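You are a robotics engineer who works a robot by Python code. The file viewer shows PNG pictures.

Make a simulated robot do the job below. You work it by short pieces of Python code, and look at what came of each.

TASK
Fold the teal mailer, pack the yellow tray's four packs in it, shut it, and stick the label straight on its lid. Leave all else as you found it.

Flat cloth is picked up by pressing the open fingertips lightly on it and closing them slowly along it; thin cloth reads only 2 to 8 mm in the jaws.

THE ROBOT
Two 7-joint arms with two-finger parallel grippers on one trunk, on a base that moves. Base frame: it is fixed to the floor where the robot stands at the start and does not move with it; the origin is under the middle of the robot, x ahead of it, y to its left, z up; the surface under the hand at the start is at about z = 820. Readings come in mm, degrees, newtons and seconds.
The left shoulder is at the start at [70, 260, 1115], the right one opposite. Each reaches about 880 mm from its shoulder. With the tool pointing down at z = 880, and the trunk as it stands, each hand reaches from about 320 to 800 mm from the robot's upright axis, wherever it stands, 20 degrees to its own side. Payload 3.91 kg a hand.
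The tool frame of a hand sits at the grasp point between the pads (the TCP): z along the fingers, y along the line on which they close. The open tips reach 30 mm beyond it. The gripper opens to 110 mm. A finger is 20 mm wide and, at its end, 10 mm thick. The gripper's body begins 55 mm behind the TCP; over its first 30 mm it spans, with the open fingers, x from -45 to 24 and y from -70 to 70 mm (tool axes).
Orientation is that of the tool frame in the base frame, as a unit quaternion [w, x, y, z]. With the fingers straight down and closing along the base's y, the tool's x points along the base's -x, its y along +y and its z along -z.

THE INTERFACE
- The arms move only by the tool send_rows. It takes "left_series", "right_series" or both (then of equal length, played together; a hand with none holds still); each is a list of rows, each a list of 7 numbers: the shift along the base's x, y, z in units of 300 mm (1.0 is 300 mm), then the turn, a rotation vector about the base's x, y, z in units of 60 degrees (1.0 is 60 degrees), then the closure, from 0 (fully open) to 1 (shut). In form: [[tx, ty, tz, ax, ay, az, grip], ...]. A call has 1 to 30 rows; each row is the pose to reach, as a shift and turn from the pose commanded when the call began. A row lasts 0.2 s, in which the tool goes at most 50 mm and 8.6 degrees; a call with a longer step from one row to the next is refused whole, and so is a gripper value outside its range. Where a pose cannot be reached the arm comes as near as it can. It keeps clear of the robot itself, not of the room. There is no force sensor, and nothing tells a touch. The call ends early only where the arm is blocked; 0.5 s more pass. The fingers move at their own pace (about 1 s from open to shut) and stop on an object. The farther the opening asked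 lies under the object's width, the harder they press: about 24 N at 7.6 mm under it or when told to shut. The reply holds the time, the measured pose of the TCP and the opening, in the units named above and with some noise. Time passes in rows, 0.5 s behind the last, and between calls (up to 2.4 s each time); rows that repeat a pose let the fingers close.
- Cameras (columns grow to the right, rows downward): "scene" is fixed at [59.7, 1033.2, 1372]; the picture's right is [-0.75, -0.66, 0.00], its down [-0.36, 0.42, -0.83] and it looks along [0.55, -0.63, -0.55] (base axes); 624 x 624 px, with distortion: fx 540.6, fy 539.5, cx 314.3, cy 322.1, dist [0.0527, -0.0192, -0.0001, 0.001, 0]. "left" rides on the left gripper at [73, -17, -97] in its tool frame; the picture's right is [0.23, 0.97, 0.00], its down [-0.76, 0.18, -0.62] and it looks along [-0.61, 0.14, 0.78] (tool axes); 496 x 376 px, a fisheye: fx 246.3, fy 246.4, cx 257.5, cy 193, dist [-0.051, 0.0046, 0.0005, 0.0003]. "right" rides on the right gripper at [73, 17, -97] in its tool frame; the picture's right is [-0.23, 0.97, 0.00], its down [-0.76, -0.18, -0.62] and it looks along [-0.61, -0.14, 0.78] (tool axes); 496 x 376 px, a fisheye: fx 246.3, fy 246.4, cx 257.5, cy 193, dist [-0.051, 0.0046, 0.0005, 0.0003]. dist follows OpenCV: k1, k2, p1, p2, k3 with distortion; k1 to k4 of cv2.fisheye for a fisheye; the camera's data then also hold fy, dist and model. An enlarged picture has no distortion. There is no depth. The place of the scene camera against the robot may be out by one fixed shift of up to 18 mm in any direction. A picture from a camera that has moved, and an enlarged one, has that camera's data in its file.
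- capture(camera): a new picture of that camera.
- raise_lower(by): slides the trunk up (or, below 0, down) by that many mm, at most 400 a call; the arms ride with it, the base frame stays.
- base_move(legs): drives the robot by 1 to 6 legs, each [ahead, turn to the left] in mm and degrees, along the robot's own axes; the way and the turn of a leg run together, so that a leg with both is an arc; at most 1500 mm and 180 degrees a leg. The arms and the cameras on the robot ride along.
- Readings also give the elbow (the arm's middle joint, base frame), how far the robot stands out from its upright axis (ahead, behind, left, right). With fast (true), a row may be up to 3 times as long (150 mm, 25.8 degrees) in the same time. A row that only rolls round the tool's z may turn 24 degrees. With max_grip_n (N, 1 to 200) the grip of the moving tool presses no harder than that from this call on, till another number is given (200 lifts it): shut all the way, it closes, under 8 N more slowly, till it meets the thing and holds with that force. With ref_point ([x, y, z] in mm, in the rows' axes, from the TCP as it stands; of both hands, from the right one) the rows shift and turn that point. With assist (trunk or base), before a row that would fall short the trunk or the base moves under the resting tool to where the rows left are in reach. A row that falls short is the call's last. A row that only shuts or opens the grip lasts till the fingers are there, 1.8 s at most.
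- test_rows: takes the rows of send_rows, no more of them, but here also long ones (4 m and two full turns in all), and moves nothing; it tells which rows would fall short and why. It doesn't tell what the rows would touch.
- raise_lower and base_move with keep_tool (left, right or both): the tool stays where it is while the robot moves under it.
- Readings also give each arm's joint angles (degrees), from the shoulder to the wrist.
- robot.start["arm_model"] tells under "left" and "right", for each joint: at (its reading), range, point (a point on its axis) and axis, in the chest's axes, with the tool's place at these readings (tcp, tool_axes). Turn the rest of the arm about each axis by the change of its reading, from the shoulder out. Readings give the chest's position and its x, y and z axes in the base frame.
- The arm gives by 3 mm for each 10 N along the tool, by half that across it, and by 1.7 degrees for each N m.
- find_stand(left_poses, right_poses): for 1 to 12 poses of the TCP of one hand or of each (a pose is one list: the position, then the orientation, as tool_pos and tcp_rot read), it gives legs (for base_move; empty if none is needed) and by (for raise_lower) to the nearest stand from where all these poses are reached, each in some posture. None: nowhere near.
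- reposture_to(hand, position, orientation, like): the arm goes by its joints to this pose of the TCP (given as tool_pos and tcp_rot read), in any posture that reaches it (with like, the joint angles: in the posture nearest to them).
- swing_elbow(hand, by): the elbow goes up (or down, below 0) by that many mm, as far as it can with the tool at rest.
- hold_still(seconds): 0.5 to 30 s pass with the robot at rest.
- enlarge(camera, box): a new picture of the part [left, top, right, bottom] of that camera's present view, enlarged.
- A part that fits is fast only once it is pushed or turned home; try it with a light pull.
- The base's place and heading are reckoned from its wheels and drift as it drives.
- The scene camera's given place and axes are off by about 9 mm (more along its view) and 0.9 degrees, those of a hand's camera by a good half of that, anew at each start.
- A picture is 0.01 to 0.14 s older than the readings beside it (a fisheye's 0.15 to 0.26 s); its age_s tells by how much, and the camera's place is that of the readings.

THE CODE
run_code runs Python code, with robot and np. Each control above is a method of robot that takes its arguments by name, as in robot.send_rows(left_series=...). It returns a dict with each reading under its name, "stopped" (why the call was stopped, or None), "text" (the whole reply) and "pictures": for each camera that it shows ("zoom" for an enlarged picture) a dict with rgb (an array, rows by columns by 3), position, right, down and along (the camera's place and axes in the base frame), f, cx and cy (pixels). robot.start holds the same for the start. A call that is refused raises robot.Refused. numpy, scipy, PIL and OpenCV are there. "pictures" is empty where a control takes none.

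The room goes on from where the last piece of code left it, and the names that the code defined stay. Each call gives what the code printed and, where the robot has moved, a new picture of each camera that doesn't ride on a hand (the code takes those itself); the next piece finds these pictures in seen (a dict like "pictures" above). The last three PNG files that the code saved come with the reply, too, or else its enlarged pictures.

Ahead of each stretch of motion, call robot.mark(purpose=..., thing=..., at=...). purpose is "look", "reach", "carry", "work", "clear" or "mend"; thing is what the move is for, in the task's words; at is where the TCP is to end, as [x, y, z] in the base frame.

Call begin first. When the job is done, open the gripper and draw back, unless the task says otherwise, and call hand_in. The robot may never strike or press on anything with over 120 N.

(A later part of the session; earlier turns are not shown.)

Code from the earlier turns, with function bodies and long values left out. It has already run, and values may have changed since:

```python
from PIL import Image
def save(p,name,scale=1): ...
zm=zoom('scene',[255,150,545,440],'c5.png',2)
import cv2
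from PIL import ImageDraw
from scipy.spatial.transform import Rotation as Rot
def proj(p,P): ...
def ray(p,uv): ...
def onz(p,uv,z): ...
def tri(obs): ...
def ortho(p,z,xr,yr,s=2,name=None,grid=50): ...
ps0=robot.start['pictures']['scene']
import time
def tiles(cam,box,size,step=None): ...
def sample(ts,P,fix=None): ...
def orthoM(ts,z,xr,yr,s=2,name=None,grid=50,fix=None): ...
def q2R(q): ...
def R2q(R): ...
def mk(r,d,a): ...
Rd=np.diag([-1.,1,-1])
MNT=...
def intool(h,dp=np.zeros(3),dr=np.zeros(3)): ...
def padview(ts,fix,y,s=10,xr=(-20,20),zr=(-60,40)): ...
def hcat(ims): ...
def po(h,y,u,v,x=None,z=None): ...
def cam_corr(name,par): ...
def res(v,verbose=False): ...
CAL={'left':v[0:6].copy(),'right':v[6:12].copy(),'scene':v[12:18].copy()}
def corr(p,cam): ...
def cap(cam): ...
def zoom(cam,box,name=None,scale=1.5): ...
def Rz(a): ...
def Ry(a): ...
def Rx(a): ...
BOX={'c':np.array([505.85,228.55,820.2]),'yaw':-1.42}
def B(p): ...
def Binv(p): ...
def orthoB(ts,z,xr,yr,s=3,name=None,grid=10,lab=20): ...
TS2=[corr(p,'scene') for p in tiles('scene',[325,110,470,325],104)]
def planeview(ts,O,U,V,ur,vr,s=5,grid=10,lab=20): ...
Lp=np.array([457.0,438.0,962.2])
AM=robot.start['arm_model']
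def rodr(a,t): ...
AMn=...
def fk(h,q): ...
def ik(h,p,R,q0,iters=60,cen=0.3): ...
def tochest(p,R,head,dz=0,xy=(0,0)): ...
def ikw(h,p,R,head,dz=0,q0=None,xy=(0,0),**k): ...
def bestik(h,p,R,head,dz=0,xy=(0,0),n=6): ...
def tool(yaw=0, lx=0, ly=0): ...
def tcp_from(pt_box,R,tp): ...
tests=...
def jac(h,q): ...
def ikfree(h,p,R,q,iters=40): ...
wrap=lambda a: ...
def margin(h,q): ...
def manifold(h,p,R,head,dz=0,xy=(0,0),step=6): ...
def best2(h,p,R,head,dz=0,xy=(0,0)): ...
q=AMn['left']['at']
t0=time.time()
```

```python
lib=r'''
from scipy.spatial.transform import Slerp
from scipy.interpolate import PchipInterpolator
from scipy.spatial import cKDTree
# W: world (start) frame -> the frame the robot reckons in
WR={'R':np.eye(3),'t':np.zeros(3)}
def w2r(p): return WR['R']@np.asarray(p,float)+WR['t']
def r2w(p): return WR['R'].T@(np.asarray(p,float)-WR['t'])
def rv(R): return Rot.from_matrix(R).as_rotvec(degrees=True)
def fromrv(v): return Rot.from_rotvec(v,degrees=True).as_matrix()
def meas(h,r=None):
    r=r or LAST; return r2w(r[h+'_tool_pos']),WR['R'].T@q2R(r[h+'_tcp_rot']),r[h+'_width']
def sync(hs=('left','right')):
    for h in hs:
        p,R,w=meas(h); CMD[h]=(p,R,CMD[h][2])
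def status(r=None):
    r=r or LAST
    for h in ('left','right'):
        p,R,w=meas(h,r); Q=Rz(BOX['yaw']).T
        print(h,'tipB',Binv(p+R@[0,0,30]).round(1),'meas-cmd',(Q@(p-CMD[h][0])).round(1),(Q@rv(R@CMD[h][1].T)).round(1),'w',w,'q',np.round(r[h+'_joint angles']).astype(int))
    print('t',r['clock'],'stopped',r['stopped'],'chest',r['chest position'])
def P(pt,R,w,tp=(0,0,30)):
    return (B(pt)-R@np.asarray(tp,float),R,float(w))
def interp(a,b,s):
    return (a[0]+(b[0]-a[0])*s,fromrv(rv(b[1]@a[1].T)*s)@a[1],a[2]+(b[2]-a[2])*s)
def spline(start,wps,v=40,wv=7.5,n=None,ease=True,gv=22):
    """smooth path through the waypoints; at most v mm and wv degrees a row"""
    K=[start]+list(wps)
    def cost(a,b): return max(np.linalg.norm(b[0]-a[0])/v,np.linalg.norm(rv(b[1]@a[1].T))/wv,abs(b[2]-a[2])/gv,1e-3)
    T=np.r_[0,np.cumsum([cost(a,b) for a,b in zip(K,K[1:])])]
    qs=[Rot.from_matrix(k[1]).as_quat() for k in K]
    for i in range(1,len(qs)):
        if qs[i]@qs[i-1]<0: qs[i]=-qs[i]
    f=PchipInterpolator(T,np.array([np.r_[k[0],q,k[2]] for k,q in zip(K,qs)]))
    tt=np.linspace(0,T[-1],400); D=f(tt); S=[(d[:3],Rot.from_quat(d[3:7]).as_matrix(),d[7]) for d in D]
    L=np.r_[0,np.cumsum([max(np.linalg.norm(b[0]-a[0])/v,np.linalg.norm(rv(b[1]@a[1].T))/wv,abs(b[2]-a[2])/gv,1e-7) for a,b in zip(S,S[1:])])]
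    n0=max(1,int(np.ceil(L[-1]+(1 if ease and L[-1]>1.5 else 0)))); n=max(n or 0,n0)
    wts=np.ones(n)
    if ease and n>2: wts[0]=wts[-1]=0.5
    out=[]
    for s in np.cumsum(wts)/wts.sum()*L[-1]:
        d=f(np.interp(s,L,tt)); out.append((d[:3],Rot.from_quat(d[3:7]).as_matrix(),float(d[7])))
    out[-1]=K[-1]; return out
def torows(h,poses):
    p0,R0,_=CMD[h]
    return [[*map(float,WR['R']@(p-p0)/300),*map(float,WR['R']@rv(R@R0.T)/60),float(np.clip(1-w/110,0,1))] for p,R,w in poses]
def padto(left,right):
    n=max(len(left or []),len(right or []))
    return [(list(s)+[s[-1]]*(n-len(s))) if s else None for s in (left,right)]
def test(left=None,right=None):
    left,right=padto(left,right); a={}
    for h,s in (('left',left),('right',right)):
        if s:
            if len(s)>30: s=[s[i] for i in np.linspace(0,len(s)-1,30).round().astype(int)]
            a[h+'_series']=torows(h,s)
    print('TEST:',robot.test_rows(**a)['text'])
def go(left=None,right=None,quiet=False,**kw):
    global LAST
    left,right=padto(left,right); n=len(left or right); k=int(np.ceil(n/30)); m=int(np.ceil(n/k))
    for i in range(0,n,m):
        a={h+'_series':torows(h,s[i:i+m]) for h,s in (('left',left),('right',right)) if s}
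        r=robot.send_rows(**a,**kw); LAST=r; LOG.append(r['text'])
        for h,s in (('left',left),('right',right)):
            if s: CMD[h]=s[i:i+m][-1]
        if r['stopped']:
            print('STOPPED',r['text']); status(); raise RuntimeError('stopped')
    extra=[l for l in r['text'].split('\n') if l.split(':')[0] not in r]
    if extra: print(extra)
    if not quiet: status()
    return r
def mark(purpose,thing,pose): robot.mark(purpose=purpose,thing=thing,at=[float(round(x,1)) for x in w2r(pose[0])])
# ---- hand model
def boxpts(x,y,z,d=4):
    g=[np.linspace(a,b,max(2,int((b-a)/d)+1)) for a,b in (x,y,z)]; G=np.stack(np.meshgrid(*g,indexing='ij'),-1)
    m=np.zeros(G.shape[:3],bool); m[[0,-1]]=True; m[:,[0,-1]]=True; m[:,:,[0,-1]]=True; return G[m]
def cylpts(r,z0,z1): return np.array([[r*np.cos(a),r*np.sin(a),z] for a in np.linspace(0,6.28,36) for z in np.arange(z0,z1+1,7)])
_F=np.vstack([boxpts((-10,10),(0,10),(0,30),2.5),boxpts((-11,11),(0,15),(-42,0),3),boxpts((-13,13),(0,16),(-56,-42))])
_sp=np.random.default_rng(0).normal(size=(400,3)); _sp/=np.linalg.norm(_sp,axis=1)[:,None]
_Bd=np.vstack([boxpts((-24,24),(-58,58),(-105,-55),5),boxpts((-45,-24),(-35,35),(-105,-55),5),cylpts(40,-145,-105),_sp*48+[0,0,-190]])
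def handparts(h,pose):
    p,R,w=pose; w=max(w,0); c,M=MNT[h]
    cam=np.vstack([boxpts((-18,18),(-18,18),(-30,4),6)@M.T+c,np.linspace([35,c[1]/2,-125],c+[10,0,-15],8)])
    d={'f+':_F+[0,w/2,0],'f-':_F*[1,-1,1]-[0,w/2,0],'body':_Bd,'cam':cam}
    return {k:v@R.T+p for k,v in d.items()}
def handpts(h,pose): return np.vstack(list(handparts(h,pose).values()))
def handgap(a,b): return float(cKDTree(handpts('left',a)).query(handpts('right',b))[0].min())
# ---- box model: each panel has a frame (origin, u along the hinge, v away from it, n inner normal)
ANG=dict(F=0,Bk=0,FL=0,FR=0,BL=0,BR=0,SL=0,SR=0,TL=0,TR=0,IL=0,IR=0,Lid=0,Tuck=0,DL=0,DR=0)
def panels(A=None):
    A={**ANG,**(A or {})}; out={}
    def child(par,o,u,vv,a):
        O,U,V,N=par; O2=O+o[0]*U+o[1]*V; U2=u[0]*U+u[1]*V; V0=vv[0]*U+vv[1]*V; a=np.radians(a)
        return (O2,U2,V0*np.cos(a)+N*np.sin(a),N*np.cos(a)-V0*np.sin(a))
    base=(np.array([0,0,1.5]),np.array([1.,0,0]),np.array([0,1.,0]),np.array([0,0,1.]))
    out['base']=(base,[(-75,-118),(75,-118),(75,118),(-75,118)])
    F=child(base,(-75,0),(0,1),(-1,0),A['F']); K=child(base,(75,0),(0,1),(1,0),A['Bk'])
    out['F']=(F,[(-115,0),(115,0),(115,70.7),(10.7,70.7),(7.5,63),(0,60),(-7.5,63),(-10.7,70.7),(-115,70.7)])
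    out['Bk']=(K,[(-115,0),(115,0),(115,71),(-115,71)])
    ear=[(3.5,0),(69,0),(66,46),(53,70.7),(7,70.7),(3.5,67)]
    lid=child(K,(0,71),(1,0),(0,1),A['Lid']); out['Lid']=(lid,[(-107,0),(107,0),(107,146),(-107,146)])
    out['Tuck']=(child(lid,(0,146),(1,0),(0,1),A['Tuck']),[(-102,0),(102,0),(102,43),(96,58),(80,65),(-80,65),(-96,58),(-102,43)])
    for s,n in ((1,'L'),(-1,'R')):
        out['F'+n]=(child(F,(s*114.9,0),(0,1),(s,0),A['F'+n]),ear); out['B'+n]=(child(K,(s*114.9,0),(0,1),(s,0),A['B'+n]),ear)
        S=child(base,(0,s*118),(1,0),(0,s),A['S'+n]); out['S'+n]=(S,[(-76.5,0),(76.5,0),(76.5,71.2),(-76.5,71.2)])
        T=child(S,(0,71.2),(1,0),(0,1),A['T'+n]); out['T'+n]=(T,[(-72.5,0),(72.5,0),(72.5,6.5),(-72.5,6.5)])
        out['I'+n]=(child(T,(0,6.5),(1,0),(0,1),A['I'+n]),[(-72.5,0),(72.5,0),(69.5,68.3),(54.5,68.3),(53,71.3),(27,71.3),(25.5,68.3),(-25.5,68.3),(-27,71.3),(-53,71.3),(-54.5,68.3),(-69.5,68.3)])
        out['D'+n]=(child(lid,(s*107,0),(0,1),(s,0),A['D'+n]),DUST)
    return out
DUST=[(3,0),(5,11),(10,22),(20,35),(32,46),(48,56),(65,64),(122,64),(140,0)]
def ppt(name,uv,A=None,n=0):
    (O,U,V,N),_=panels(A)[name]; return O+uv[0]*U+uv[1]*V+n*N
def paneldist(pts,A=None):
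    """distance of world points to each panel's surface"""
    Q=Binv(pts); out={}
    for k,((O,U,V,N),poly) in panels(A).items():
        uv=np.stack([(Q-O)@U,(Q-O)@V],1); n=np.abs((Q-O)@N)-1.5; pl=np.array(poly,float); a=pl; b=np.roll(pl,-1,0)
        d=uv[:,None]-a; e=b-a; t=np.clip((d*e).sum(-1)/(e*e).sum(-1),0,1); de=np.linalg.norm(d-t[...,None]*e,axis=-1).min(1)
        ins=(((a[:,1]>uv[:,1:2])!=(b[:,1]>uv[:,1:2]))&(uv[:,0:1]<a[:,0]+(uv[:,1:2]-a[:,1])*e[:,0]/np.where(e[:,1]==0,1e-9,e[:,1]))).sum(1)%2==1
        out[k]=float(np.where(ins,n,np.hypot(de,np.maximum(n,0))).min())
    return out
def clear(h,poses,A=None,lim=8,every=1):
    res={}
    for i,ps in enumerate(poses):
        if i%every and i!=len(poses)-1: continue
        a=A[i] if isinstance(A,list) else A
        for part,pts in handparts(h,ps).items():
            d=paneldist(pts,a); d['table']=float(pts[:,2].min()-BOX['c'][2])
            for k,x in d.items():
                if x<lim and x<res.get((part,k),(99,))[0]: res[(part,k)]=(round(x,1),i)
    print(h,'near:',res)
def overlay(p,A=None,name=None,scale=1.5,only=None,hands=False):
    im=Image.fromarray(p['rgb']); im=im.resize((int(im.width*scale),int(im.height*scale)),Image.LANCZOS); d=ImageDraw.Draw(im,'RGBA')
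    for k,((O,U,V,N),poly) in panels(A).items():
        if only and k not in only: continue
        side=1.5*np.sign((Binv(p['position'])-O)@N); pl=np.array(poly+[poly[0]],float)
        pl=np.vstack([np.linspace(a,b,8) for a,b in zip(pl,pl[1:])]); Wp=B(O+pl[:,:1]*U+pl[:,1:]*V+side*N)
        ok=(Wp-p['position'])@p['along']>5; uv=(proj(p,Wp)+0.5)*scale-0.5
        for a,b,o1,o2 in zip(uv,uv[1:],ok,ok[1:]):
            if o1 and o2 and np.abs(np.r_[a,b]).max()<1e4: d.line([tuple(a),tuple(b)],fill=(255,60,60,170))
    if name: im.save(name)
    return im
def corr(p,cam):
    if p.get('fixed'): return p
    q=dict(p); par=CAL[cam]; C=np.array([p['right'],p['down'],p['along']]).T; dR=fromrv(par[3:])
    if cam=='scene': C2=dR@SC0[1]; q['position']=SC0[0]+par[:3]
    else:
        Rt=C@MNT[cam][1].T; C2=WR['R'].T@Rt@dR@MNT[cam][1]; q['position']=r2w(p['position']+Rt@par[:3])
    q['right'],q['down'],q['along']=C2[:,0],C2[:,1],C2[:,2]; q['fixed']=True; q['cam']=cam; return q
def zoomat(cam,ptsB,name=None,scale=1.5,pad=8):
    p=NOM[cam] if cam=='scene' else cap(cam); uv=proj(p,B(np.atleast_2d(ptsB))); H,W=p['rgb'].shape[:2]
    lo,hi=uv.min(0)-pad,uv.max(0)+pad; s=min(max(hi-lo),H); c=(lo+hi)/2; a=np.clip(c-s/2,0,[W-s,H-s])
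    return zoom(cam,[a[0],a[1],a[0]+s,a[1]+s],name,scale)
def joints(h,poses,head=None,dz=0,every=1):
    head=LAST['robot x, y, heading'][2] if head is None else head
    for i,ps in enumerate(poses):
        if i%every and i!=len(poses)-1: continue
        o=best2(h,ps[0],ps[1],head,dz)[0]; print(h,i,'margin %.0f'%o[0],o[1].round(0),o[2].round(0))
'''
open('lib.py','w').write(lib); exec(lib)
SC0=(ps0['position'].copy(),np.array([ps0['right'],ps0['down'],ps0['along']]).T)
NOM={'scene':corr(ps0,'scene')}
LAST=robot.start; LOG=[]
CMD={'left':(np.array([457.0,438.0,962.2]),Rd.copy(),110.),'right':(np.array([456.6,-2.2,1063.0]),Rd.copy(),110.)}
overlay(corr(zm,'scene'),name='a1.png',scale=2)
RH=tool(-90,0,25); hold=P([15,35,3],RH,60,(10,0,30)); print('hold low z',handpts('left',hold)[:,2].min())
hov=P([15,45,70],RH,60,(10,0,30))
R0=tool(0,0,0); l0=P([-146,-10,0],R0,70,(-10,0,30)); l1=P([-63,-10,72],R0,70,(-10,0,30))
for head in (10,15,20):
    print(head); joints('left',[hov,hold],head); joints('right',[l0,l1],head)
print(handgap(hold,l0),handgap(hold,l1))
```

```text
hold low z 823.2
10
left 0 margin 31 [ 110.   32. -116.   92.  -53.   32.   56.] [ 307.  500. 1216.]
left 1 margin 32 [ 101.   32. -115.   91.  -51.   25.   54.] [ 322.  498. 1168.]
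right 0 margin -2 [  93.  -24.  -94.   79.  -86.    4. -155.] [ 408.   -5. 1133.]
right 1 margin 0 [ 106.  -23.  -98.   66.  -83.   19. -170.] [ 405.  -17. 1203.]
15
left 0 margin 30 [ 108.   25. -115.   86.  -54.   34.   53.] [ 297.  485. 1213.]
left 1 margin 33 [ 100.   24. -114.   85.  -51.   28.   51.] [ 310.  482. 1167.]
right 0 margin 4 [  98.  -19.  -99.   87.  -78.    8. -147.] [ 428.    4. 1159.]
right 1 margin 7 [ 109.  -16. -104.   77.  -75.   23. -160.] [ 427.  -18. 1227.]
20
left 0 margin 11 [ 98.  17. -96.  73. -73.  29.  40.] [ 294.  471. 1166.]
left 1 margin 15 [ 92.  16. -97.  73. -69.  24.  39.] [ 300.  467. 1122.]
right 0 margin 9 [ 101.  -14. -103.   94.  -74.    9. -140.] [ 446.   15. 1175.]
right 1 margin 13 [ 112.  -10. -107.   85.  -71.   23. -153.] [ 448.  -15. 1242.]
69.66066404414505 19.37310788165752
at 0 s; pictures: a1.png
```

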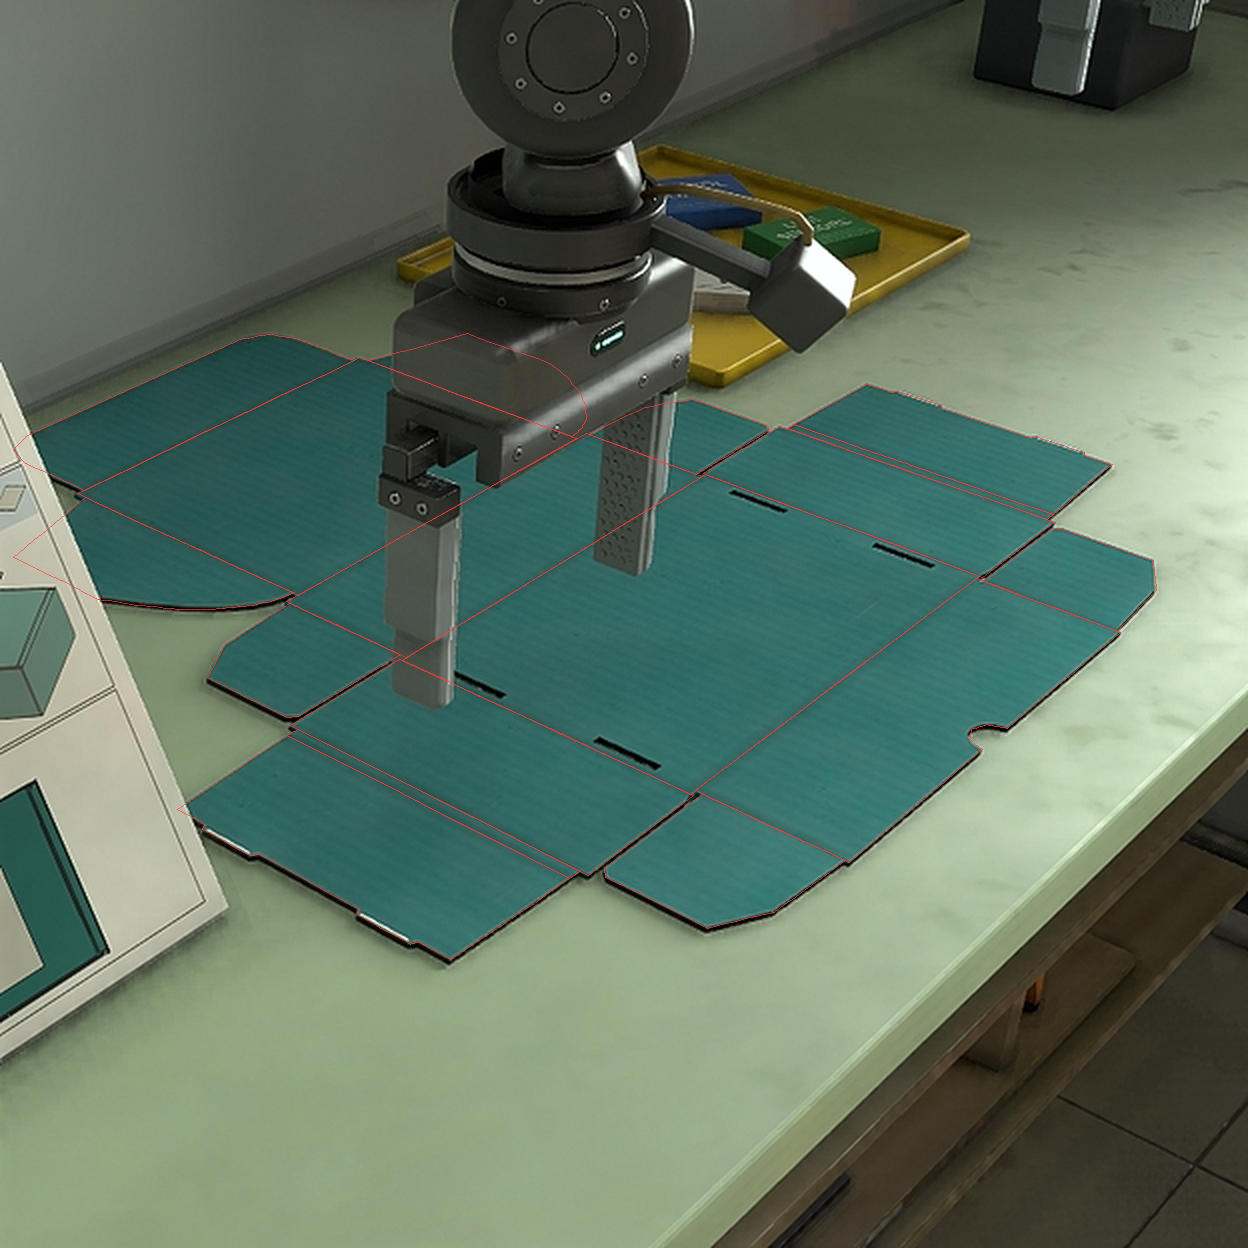

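```python
def sym(name,pt,yaw,lx,ly):
    return [(name,'left',pt,(yaw,lx,ly)),(name,'right',[pt[0],-pt[1],pt[2]],(-yaw,lx,-ly))]
TT=[]
for a in [('front',[-156,0,0],0,0,0),('front2',[-70,0,70],0,-20,0),('hold',[15,35,3],-90,0,25),('holdv',[-10,60,3],0,0,0),('side0',[0,210,0],0,0,0),('side1',[0,60,120],0,0,0),('side2',[0,110,30],0,0,0),
          ('earB0',[110,135,0],0,0,0),('earB1',[110,150,25],0,0,50),('earB2',[85,165,40],-90,0,50),('dust',[90,150,170],-90,0,70),('tuck',[90,40,270],0,0,0),('lid',[-70,40,75],0,-30,0)]: TT+=sym(*a)
stands=[(17,0,(0,0)),(17,70,(0,0)),(-1.4,0,(5,235)),(-1.4,70,(5,235)),(8,40,(3,120))]
for n,h,pt,a in TT:
    R=tool(*a); s=''
    for head,dz,xy in stands:
        o=best2(h,tcp_from(pt,R,[0,0,30]),R,head,dz,xy)[0]; s+=f' | {o[0]:4.0f} j7={o[1][6]:5.0f}'
    print(f'{n:7s}{h:6s}',s)
```

```text
front  left    |   -5 j7= -177 |   -2 j7=  174 |   18 j7= -144 |   17 j7= -148 |   14 j7= -158
front  right   |    4 j7= -145 |    4 j7= -151 |   17 j7= -145 |   16 j7= -149 |   11 j7= -143
front2 left    |   -5 j7= -177 |   -2 j7=  174 |   16 j7= -144 |   14 j7= -143 |   16 j7= -156
front2 right   |    3 j7= -146 |    2 j7= -146 |   15 j7= -144 |   13 j7= -144 |    8 j7= -140
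hold   left    |   16 j7=   40 |   21 j7=   36 |   37 j7=   83 |   37 j7=   76 |   35 j7=   65
hold   right   |   33 j7=  103 |   34 j7=   95 |   37 j7=   84 |   37 j7=   77 |   37 j7=   92
holdv  left    |   22 j7=  149 |   23 j7=  146 |    5 j7= -167 |    3 j7= -169 |    8 j7=  164
holdv  right   |   14 j7= -158 |   -6 j7= -141 |    6 j7= -166 |    4 j7= -168 |   13 j7= -158
side0  left    |   20 j7=  126 |   22 j7=  123 |    5 j7=  167 |    9 j7=  163 |   23 j7=  148
side0  right   |   14 j7= -158 |   12 j7= -160 |    4 j7=  168 |    8 j7=  164 |    4 j7= -168
side1  left    |   20 j7=  149 |   22 j7=  148 |    5 j7= -166 |    5 j7= -167 |    8 j7=  164
side1  right   |    3 j7= -143 |    0 j7= -142 |    6 j7= -165 |    6 j7= -166 |   13 j7= -157
side2  left    |   21 j7=  141 |   22 j7=  141 |    1 j7= -171 |   -0 j7=  172 |   12 j7=  160
side2  right   |   17 j7= -155 |   16 j7= -156 |    2 j7= -170 |    0 j7= -171 |   10 j7= -161
earB0  left    |    9 j7=  110 |    5 j7= -134 |   -9 j7=  142 |   -3 j7=  138 |   20 j7=  138
earB0  right   |   -7 j7= -117 |   -2 j7=   35 |   16 j7=  156 |   18 j7=  154 |    9 j7=  163
earB1  left    |  -99 j7=    0 |  -99 j7=    0 |    8 j7=  123 |   38 j7=  134 |   37 j7=  123
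earB1  right   |   20 j7=  152 |   28 j7=  143 |    8 j7=  124 |   38 j7=  133 |   29 j7=  143
earB2  left    |   13 j7=   87 |  -99 j7=    0 |   44 j7=   55 |   35 j7=   43 |   38 j7=   35
earB2  right   |   40 j7=   75 |   45 j7=   66 |   45 j7=   57 |   35 j7=   44 |   47 j7=   63
dust   left    |    6 j7=   75 |  -99 j7=    0 |   55 j7=   67 |   37 j7=   49 |   46 j7=   48
dust   right   |   38 j7=   74 |   41 j7=   65 |   55 j7=   68 |   37 j7=   51 |   44 j7=   66
tuck   left    |   -3 j7= -105 |    5 j7=  120 |   11 j7=  150 |   13 j7=  157 |    4 j7=  158
tuck   right   |   -2 j7=  -67 |    2 j7=  169 |   10 j7=  152 |   12 j7=  160 |    9 j7=  163
lid    left    |   -6 j7=  178 |   -2 j7=  174 |   10 j7= -132 |   11 j7= -129 |    7 j7= -151
lid    right   |    2 j7= -131 |    0 j7= -131 |   11 j7= -132 |   10 j7= -129 |    6 j7= -125
at 0 s; pictures: none, as the robot has not moved
```

```python
head=17
o=manifold('left',hov[0],hov[1],head); o=[x for x in o if x[0]>8]
for x in o[::4]: print(round(x[0]),x[1].round(0),x[2].round(0))
qg=max(o,key=lambda x:x[0])[1]
qa=AMn['left']['at']
for s in np.linspace(0,1,11):
    p,R,pts,_=fk('left',qa+(qg-qa)*s); Q=Rz(head); c=np.array([0,0,1115])
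    print(round(s,1),(Q@p+c).round(0),(Q@R[:,2]).round(2),(Q@pts[3]+c).round(0))
print(robot.find_stand(left_poses=[[*hov[0],*R2q(hov[1])],[*hold[0],*R2q(hold[1])]],right_poses=[[*l0[0],*R2q(l0[1])],[*l1[0],*R2q(l1[1])]])['text'])
test(left=[hov,hold])
test(right=[P([-150,-30,40],R0,90,(-10,0,30)),P([-150,-30,0],R0,90,(-10,0,30))])
```

```text
11 [ 98.  22. -95.  78. -73.  27.  42.] [ 300.  484. 1165.]
0.0 [309. 552. 963.] [ 0.  0. -1.] [  87.  563. 1336.]
0.1 [263. 621. 974.] [ 0.12 -0.05 -0.99] [   1.  593. 1313.]
0.2 [225. 656. 952.] [ 0.23 -0.13 -0.96] [ -64.  615. 1261.]
0.3 [213. 659. 906.] [ 0.33 -0.25 -0.91] [ -97.  630. 1191.]
0.4 [234. 632. 857.] [ 0.39 -0.39 -0.83] [ -92.  639. 1117.]
0.5 [283. 581. 821.] [ 0.4  -0.54 -0.74] [ -52.  641. 1054.]
0.6 [346. 514. 807.] [ 0.35 -0.65 -0.67] [  16.  635. 1016.]
0.7 [407. 441. 817.] [ 0.24 -0.72 -0.65] [  99.  617. 1009.]
0.8 [457. 370. 843.] [ 0.12 -0.72 -0.69] [ 183.  587. 1035.]
0.9 [494. 314. 879.] [ 0.02 -0.62 -0.79] [ 253.  542. 1091.]
1.0 [522. 277. 922.] [-0.01 -0.42 -0.91] [ 300.  484. 1165.]
legs: [[0.0, 15.0]]
by: 0.0
TEST: every row is in reach
TEST: right hand would fall short: row 1, 2 (row 1: the arm would meet the robot's body; short by 83.0 mm and 0.0 degrees; no clear posture reaches the last pose from here; it does with the tool turned by [11.0, 10.0, 0.0] degrees about the base axes; with assist the robot looks for a place from which the rows are in reach)
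at 0 s; pictures: scene
```

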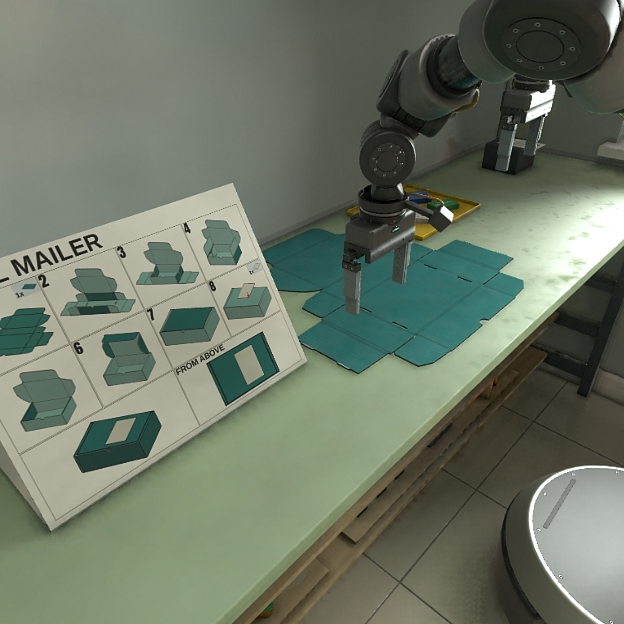

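```python
def manifold(h,p,R,head,dz=0,xy=(0,0),step=7):
    pc,Rc=tochest(p,R,head,dz,xy); out=[]; done=[]
    for s in ([100,20,-110,90,-55,10],[70,20,-70,70,-30,20]):
        s=np.array(s+[0.]); _,Rs,_,axs=fk(h,s)
        best=min(range(-180,180,30),key=lambda a:np.linalg.norm(rodr(axs[6],np.radians(a))@Rs-Rc)); s[6]=best
        q,n,J,pts=ikfree(h,pc,Rc,s,80)
        if n>1: continue
        if done and np.abs(wrap(np.array(done)-q)).max(1).min()<step*1.5: continue
        q0=q.copy(); J0=J
        for sg in (1,-1):
            d=None; q=q0.copy(); J=J0; bad=0
            for i in range(60):
                N=np.linalg.svd(J)[2][-1]
                if d is None: N=N*sg
                elif N@d<0:N=-N
                d=N; q,n,J,pts=ikfree(h,pc,Rc,q+N*step,8)
                if n>1: break
                done.append(wrap(q))
                for qq in (wrap(q),wrap(q*np.array([1,-1,1,1,1,1,1])+np.array([180,180,180,0,0,0,0]))):
                    out.append((margin(h,qq),qq,pts[3]@Rz(head).T+np.array([xy[0],xy[1],1115+dz])))
    return out
stands=[(15,0,(0,0)),(15,60,(0,0)),(20,0,(0,0)),(-1.4,0,(5,235)),(8,0,(3,120))]
for n,h,pt,a in TT:
    R=tool(*a); s=''
    for head,dz,xy in stands:
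        o=best2(h,tcp_from(pt,R,[0,0,30]),R,head,dz,xy)[0]; s+=f' | {o[0]:4.0f} j7={o[1][6]:5.0f}'
    print(f'{n:7s}{h:6s}',s)
o=manifold('left',hov[0],hov[1],17); o=[x for x in o if x[0]>8]
for x in o[::2]: print(round(x[0]),x[1].round(0),x[2].round(0))
```

```text
front  left    |   -5 j7= -177 |   -4 j7=  176 |   -3 j7=  175 |   18 j7= -144 |   15 j7= -157
front  right   |    2 j7= -149 |    2 j7= -153 |    7 j7= -142 |   17 j7= -144 |   10 j7= -139
front2 left    |   -5 j7= -176 |   -5 j7= -177 |   -2 j7=  174 |   16 j7= -143 |   16 j7= -156
front2 right   |    1 j7= -149 |   -0 j7= -148 |    5 j7= -141 |   15 j7= -144 |    9 j7= -140
hold   left    |   32 j7=   50 |   29 j7=   48 |   31 j7=   48 |   35 j7=   83 |   35 j7=   67
hold   right   |   31 j7=  102 |   31 j7=   94 |   37 j7=  105 |   35 j7=   84 |   37 j7=   96
holdv  left    |   21 j7=  150 |   23 j7=  149 |   22 j7=  149 |    5 j7= -167 |    7 j7=  165
holdv  right   |   12 j7= -160 |   11 j7= -161 |   18 j7= -154 |    6 j7= -166 |   13 j7= -157
side0  left    |   18 j7=  128 |   20 j7=  124 |   17 j7=  126 |    6 j7=  166 |   20 j7=  149
side0  right   |   14 j7= -158 |   12 j7= -160 |   16 j7= -156 |    4 j7=  168 |    4 j7= -168
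side1  left    |   21 j7=  150 |   22 j7=  150 |   21 j7=  147 |    5 j7= -166 |    7 j7=  165
side1  right   |   12 j7= -159 |   12 j7= -160 |   18 j7= -153 |    6 j7= -165 |   14 j7= -158
side2  left    |   20 j7=  142 |   22 j7=  142 |   20 j7=  139 |    1 j7= -171 |   11 j7=  161
side2  right   |   16 j7= -156 |   15 j7= -156 |   18 j7= -153 |    2 j7= -170 |   11 j7= -161
earB0  left    |   15 j7=  115 |   16 j7=  111 |   -4 j7=  123 |   16 j7=  156 |   20 j7=  140
earB0  right   |    6 j7=  166 |    7 j7=  165 |    4 j7= -168 |   16 j7=  156 |    8 j7=  164
earB1  left    |  -99 j7=    0 |  -99 j7=    0 |  -99 j7=    0 |   34 j7=  137 |   34 j7=  131
earB1  right   |   21 j7=  151 |   28 j7=  144 |   19 j7=  152 |   33 j7=  139 |   26 j7=  146
earB2  left    |   14 j7=   98 |   13 j7=   75 |  -99 j7=    0 |   45 j7=   56 |   35 j7=   42
earB2  right   |   42 j7=   75 |   46 j7=   68 |   38 j7=   74 |   45 j7=   57 |   45 j7=   67
dust   left    |   15 j7=   74 |   11 j7=   70 |  -99 j7=    0 |   54 j7=   66 |   46 j7=   51
dust   right   |   40 j7=   74 |   42 j7=   67 |   35 j7=   75 |   55 j7=   67 |   43 j7=   71
tuck   left    |   -3 j7=  -99 |    8 j7=  121 |   -4 j7= -118 |   12 j7=  151 |    7 j7=  132
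tuck   right   |   -3 j7=  -76 |   -2 j7= -172 |   -1 j7=  -56 |   10 j7=  152 |    6 j7=  162
lid    left    |   -6 j7=  178 |   -5 j7=  177 |   -3 j7=  175 |   10 j7= -132 |    6 j7= -152
lid    right   |    0 j7= -133 |   -2 j7= -132 |    4 j7= -128 |   11 j7= -132 |    8 j7= -127
29 [ 107.   21. -113.   83.  -55.   35.   51.] [ 293.  478. 1209.]
26 [ 111.   20. -121.   84.  -46.   38.   55.] [ 291.  472. 1229.]
18 [ 114.   19. -129.   86.  -37.   40.   60.] [ 290.  462. 1247.]
10 [ 117.   16. -137.   87.  -27.   42.   65.] [ 289.  451. 1264.]
16 [ 101.   22. -100.   80.  -68.   30.   45.] [ 298.  484. 1177.]
at 0 s; pictures: none, as the robot has not moved
```

```python
RHr=tool(90,0,-25); holdR=P([15,-35,3],RHr,60,(10,0,30)); hovR=P([15,-55,75],RHr,110,(10,0,30))
RL=tool(-90,-3,0); print(RL.round(2))
hovL=P([-160,40,100],RL,110,(0,-55,30))
robot.mark(purpose='reach',thing='teal mailer',at=[float(x) for x in Rz(17)@CMD['right'][0]])
LAST=robot.base_move(legs=[[0,17]]); print(LAST['text'])
sync(); status()
for h,ps in (('left',hovL),('right',hovR)): joints(h,[ps])
```

```text
[[ 0.02  1.    0.05]
 [ 1.   -0.02 -0.  ]
 [-0.    0.05 -1.  ]]
clock: 1.8
left_tool_pos: [305.4, 554.6, 961.9]
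left_tcp_rot: [0.0, -0.151, 0.989, 0.0]
left_width: 110.1
left_joint angles: [-33.1, 136.7, 18.6, 113.0, -52.8, 25.5, 143.2]
left_elbow: [81.8, 561.9, 1332.5]
right_tool_pos: [437.6, 131.8, 1060.9]
right_tcp_rot: [0.0, -0.15, 0.989, 0.0]
right_width: 109.9
right_joint angles: [131.1, 0.8, -106.1, 96.9, -69.0, 38.9, -172.4]
right_elbow: [416.1, -116.0, 1356.3]
trunk travel left (down, up): [-625.0, 315.0]
robot x, y, heading: [1.6, -1.5, 17.3]
stands out: [510.0, 284.0, 596.0, 323.0]
chest position: [0.2, -0.5, 1114.9]
chest axes: [[0.9546, 0.2979, 0.0], [-0.2979, 0.9546, -0.0008], [-0.0003, 0.0007, 1.0]]
left tipB [-208.5  321.   111.7] meas-cmd [0. 0. 0.] [0. 0. 0.] w 110.1 q [-33 137  19 113 -53  26 143]
right tipB [-65.8 -98.4 210.7] meas-cmd [0. 0. 0.] [0. 0. 0.] w 109.9 q [ 131    1 -106   97  -69   39 -172]
t 1.8 stopped None chest [0.2, -0.5, 1114.9]
left 0 margin 25 [ 125.   19. -119.  119.  -59.   18.   79.] [ 257.  451. 1314.]
right 0 margin 35 [ 109.   12. -110.   98.  -47.    9.  109.] [ 502. -172. 1228.]
at 2 s; pictures: scene
```

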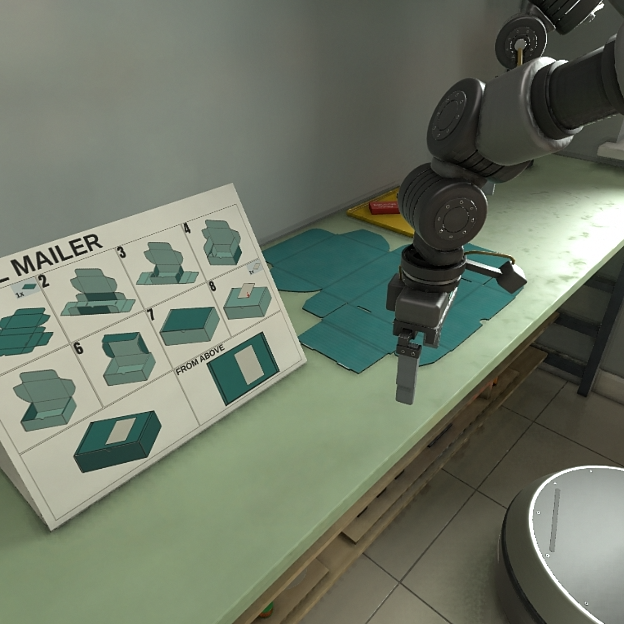

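```python
def ctiles(cam,box,size): return [corr(p,cam) for p in tiles(cam,box,size)]
TR1=ctiles('right',[60,0,440,240],130); TL1=ctiles('left',[0,60,330,280],130)
def drawmodel(im,xr,yr,s,A=None):
    d=ImageDraw.Draw(im,'RGBA')
    for k,((O,U,V,N),poly) in panels(A).items():
        pl=np.array(poly+[poly[0]],float); Q=O+pl[:,:1]*U+pl[:,1:]*V
        d.line([((yr[1]-q[1])*s,(xr[1]-q[0])*s) for q in Q],fill=(255,0,0,150))
    return im
drawmodel(orthoB(TR1,3,(-160,280),(-280,280),2.5,grid=0),(-160,280),(-280,280),2.5).save('o1.png')
drawmodel(orthoB(TL1,3,(-160,200),(-280,280),2.5,grid=0),(-160,200),(-280,280),2.5).save('o2.png')
ztray=zoom('scene',[335,170,415,250],'a3.png',1.3)
```

```text
at 2 s; pictures: o1.png, o2.png, a3.png
```

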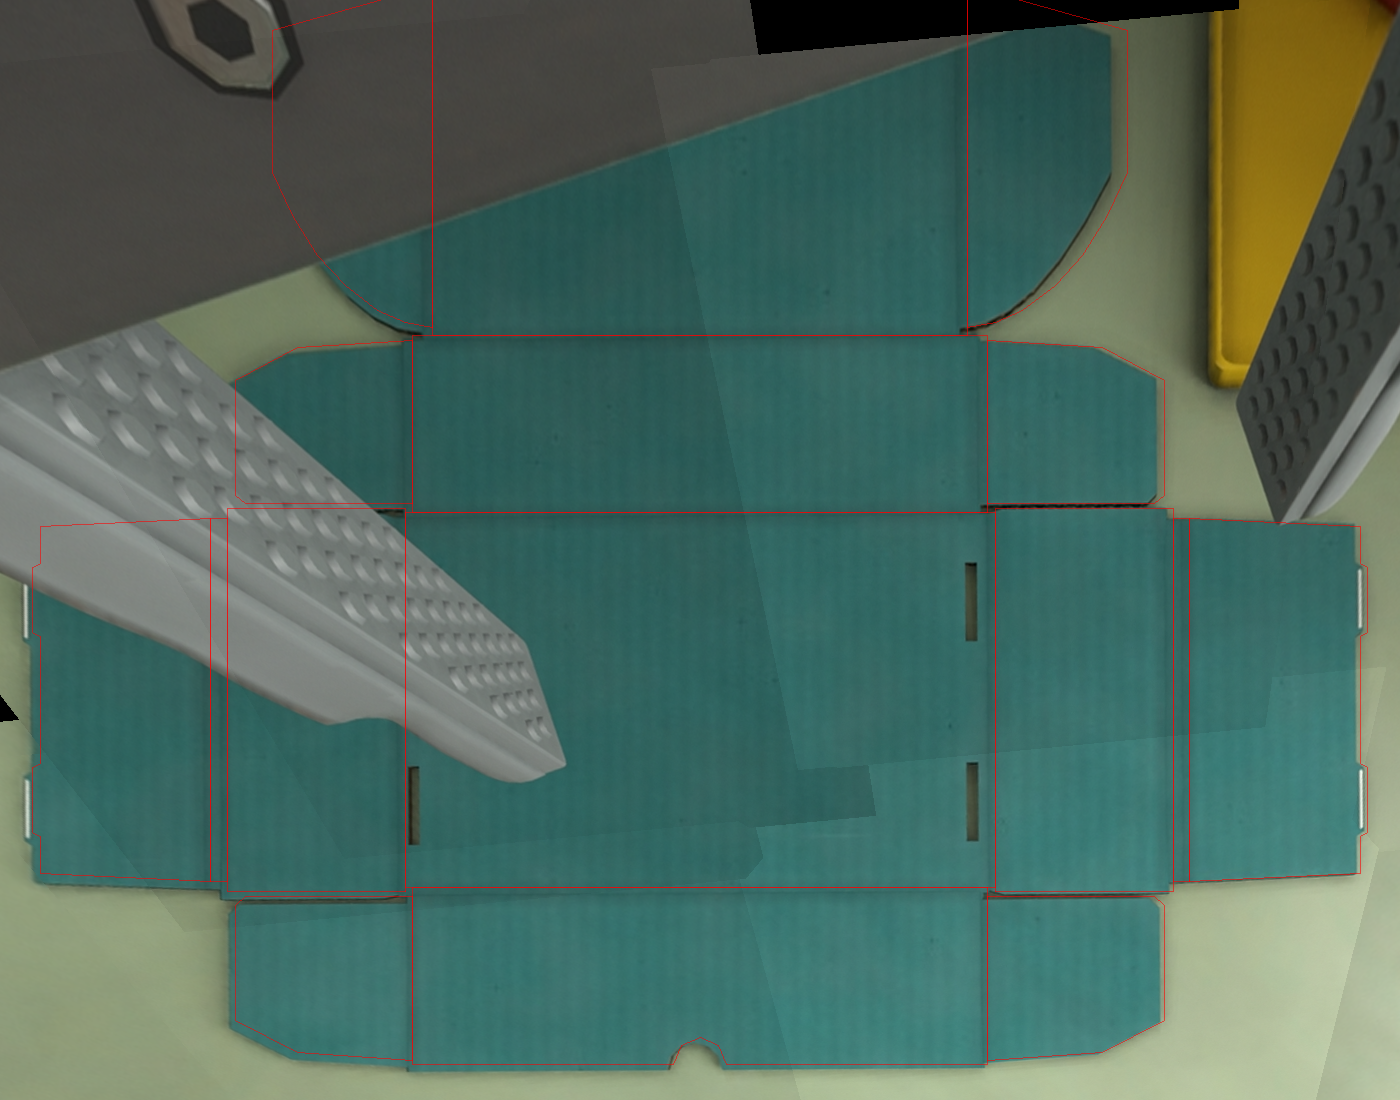

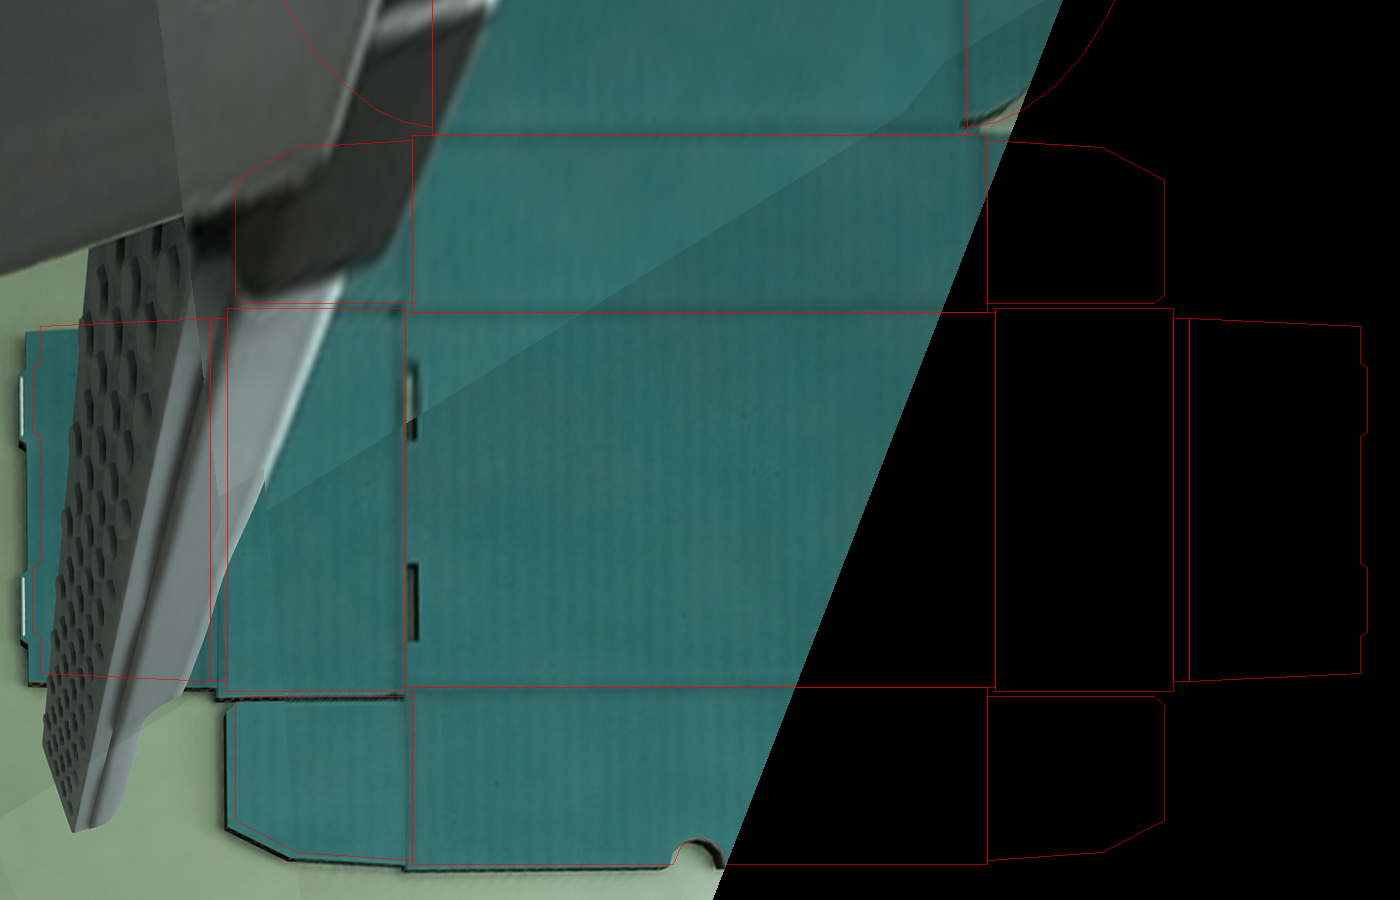

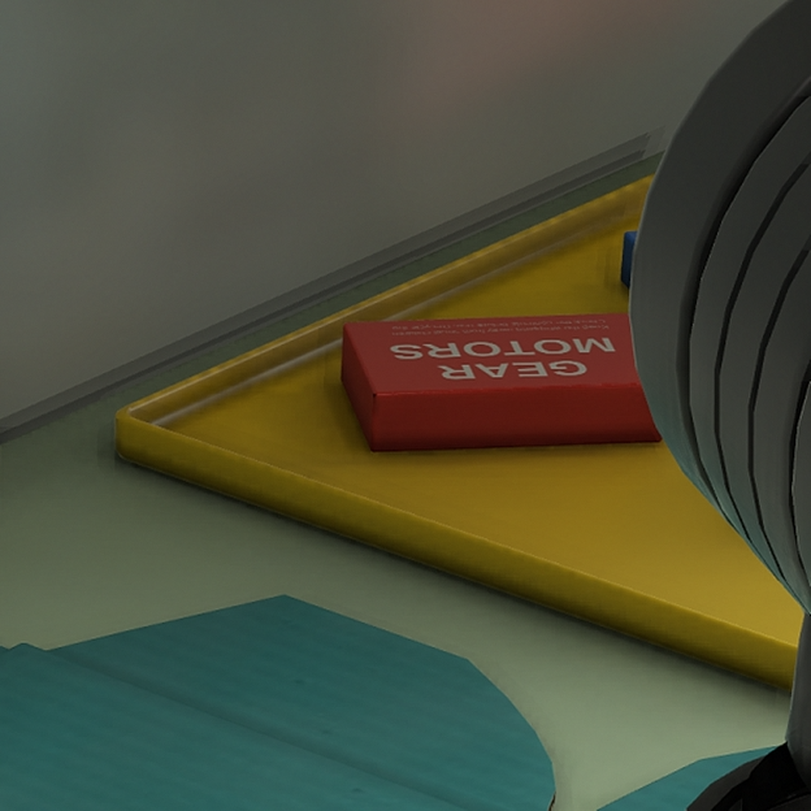

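```python
WR['R']=Rz(0.31); sync()
DUST=[(3,0),(5,11),(10,21),(20,33),(32,43),(48,53),(64,61),(120,61),(140,0)]
def repo(h,pose,like=None):
    global LAST
    a=dict(hand=h,position=[float(x) for x in w2r(pose[0])],orientation=[float(x) for x in R2q(WR['R']@pose[1])])
    if like is not None: a['like']=[float(x) for x in like]
    LAST=robot.reposture_to(**a); LOG.append(LAST['text']); CMD[h]=(pose[0],pose[1],CMD[h][2]); 
    extra=[l for l in LAST['text'].split('\n') if l.split(':')[0] not in LAST]
    if extra: print(extra)
    status()
def simjoint(h,qg):
    qa=np.array(LAST[h+'_joint angles']); Q=Rz(LAST['robot x, y, heading'][2]); c=np.array(LAST['chest position'])
    for s in np.linspace(0,1,7):
        p,R,pts,_=fk(h,qa+(np.array(qg)-qa)*s); print(round(s,1),(Q@p+c).round(0),(Q@R[:,2]).round(2),(Q@pts[3]+c).round(0))
simjoint('right',[109,12,-110,98,-47,9,109])
mark('reach','teal mailer base',hovR)
repo('right',hovR,[109,12,-110,98,-47,9,109])
```

```text
0.0 [ 437.  131. 1062.] [ 0.  0. -1.] [ 415. -118. 1358.]
0.2 [ 453.  141. 1040.] [-0.01  0.08 -1.  ] [ 434. -126. 1338.]
0.3 [ 467.  150. 1017.] [-0.01  0.15 -0.99] [ 451. -133. 1318.]
0.5 [481. 158. 995.] [-0.02  0.22 -0.97] [ 466. -142. 1297.]
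0.7 [493. 164. 972.] [-0.01  0.29 -0.96] [ 480. -150. 1274.]
0.8 [505. 170. 949.] [-0.01  0.36 -0.93] [ 492. -160. 1251.]
1.0 [516. 173. 927.] [ 0.01  0.42 -0.91] [ 502. -169. 1227.]
left tipB [-205.   319.   111.8] meas-cmd [ 0.4 -0.5  0.1] [ 0.1  0.  -0. ] w 110.1 q [-33 137  19 113 -53  25 143]
right tipB [ 15.2 -46.1  78.9] meas-cmd [ 0.1 -0.3 -0.3] [ 0.2 -0.1 -0.1] w 109.9 q [ 110   12 -111   98  -46    9  109]
t 7.4 stopped None chest [0.7, -0.4, 1116.3]
at 7 s; pictures: scene
```

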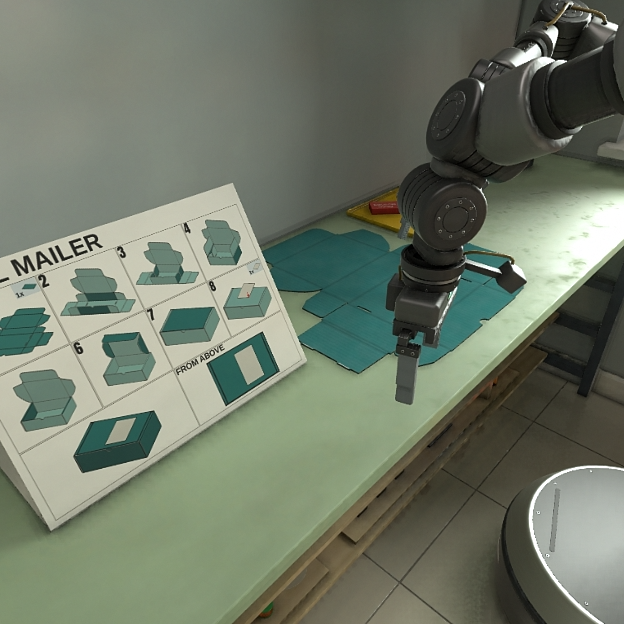

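```python
hovL=P([-165,50,130],RL,110,(0,-55,30))
o=best2('left',hovL[0],hovL[1],17)[0]; print(o); simjoint('left',o[1])
mark('reach','teal mailer front wall',hovL)
try: repo('left',hovL,o[1])
except robot.Refused as e: print('refused',e)
```

```text
(24.38374133663696, array([ 131.34,   19.67, -122.62,  119.33,  -55.98,   22.9 ,   77.94]), array([ 233.47,  450.6 , 1343.83]))
0.0 [306. 553. 962.] [-0. -0. -1.] [  86.  563. 1336.]
0.2 [223. 617. 959.] [ 0.21 -0.14 -0.97] [ -65.  606. 1283.]
0.3 [229. 571. 898.] [ 0.38 -0.4  -0.83] [-110.  632. 1160.]
0.5 [308. 455. 878.] [ 0.36 -0.65 -0.67] [ -33.  644. 1064.]
0.7 [368. 324. 909.] [ 0.15 -0.74 -0.66] [ 107.  627. 1072.]
0.8 [383. 252. 942.] [-0.01 -0.52 -0.86] [ 217.  565. 1187.]
1.0 [395. 283. 984.] [ 0.05 -0.   -1.  ] [ 232.  451. 1345.]
left tipB [-109.3   48.4  132.2] meas-cmd [ 0.9 -1.6 -0.6] [0.1 0.2 0.1] w 110.1 q [ 132   19 -123  119  -56   23   78]
right tipB [ 15.2 -46.4  79.2] meas-cmd [ 0.1 -0.6 -0. ] [ 0.2 -0.1  0.1] w 109.9 q [ 110   12 -111   98  -46    9  109]
t 13.4 stopped None chest [-0.1, 0.1, 1114.4]
at 13 s; pictures: scene
```

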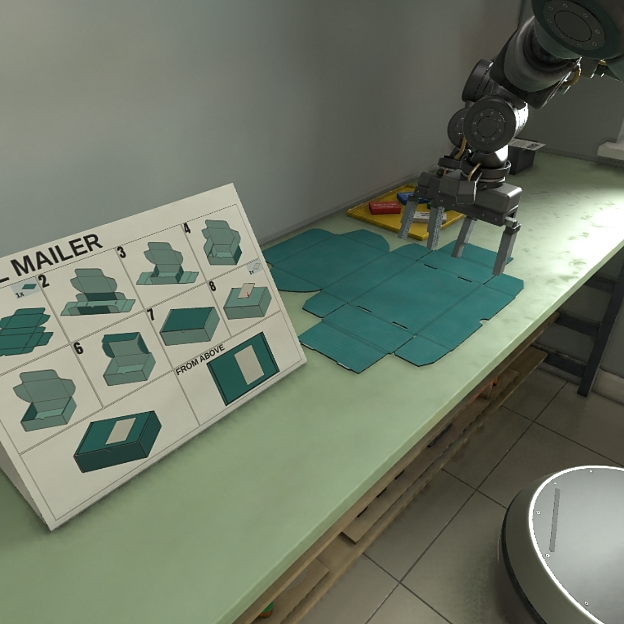

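```python
WL=70
holdR=P([15,-35,3-4.5],RHr,60,(10,0,30))
preL=P([-150,28,2.5],RL,WL,(0,-WL/2,30))
sr=spline(CMD['right'],[P([15,-37,20],RHr,60,(10,0,30)),P([15,-35,6],RHr,60,(10,0,30))],v=25)+[interp(P([15,-35,6],RHr,60,(10,0,30)),holdR,s) for s in (0.5,1)]
sl=spline(CMD['left'],[P([-152,29,25],RL,WL,(0,-WL/2,30)),preL],v=30,n=len(sr))
print(len(sl),len(sr),min(handgap(a,b) for a,b in zip(*padto(sl,sr))))
test(sl,sr)
mark('reach','teal mailer front wall',preL)
go(sl,sr)
```

```text
7 7 47.55241392495237
TEST: every row is in reach
left tipB [-116.7   27.3    6.7] meas-cmd [-1.7 -0.6  2.4] [-0.2 -0.2  0.1] w 70.4 q [ 116   14 -127  121  -52    4   82]
right tipB [ 14.9 -25.6   6.7] meas-cmd [-0.2  0.1  3.9] [ 0.5 -0.1  0.2] w 60.4 q [ 102    8 -114   93  -42    4  106]
t 15.2 stopped None chest [-0.0, -1.3, 1114.0]
at 15 s; pictures: scene
```

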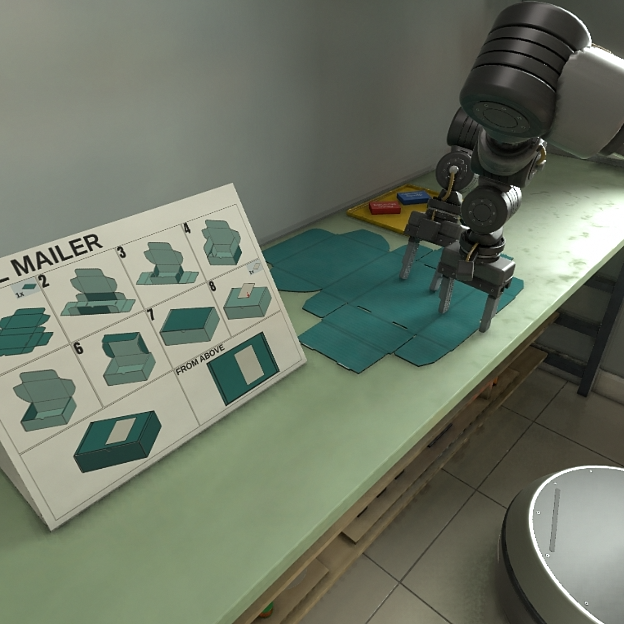

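```python
def handoverlay(im,p,scale,hs=('left','right'),poses=None):
    d=ImageDraw.Draw(im,'RGBA')
    for h in hs:
        pp,R,w=poses[h] if poses else meas(h)
        for s in (1,-1):
            y0,y1=s*w/2,s*(w/2+10)
            for L in ([(-10,y0,0),(-10,y0,30),(10,y0,30),(10,y0,0)],[(-10,y1,0),(-10,y1,30),(10,y1,30),(10,y1,0)],[(-10,y0,30),(-10,y1,30)],[(10,y0,30),(10,y1,30)]):
                Wp=np.array(L,float)@R.T+pp
                if ((Wp-p['position'])@p['along']).min()<5: continue
                d.line([tuple(u) for u in (proj(p,Wp)+0.5)*scale-0.5],fill=(255,255,0,170))
    return im
def look(cam,ptsB,name,A=None,scale=1.5,pad=8,only=None,model=True):
    z=zoomat(cam,ptsB,pad=pad)
    im=overlay(z,A,None,scale,only if model else ['none'])
    if model: handoverlay(im,z,scale)
    im.save(name); return z
za=look('scene',[[-165,28,0],[-65,28,0],[-100,28,50]],'a1.png')
zb=look('left',[[-165,28,0],[-65,28,0],[-100,-60,0]],'a2.png',scale=2)
zc=look('right',[[-165,28,0],[60,-35,0],[-100,-100,0]],'a3.png',scale=2)
p,R,w=meas('left'); print(Binv(p+R@[0,-w/2,30]),Binv(p+R@[0,-w/2-10,30]),Binv(zb['position']))
```

```text
[-151.85   27.23    4.8 ] [-161.84   27.21    4.25] [-141.78   97.4   122.54]
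at 15 s; pictures: a1.png, a2.png, a3.png
```

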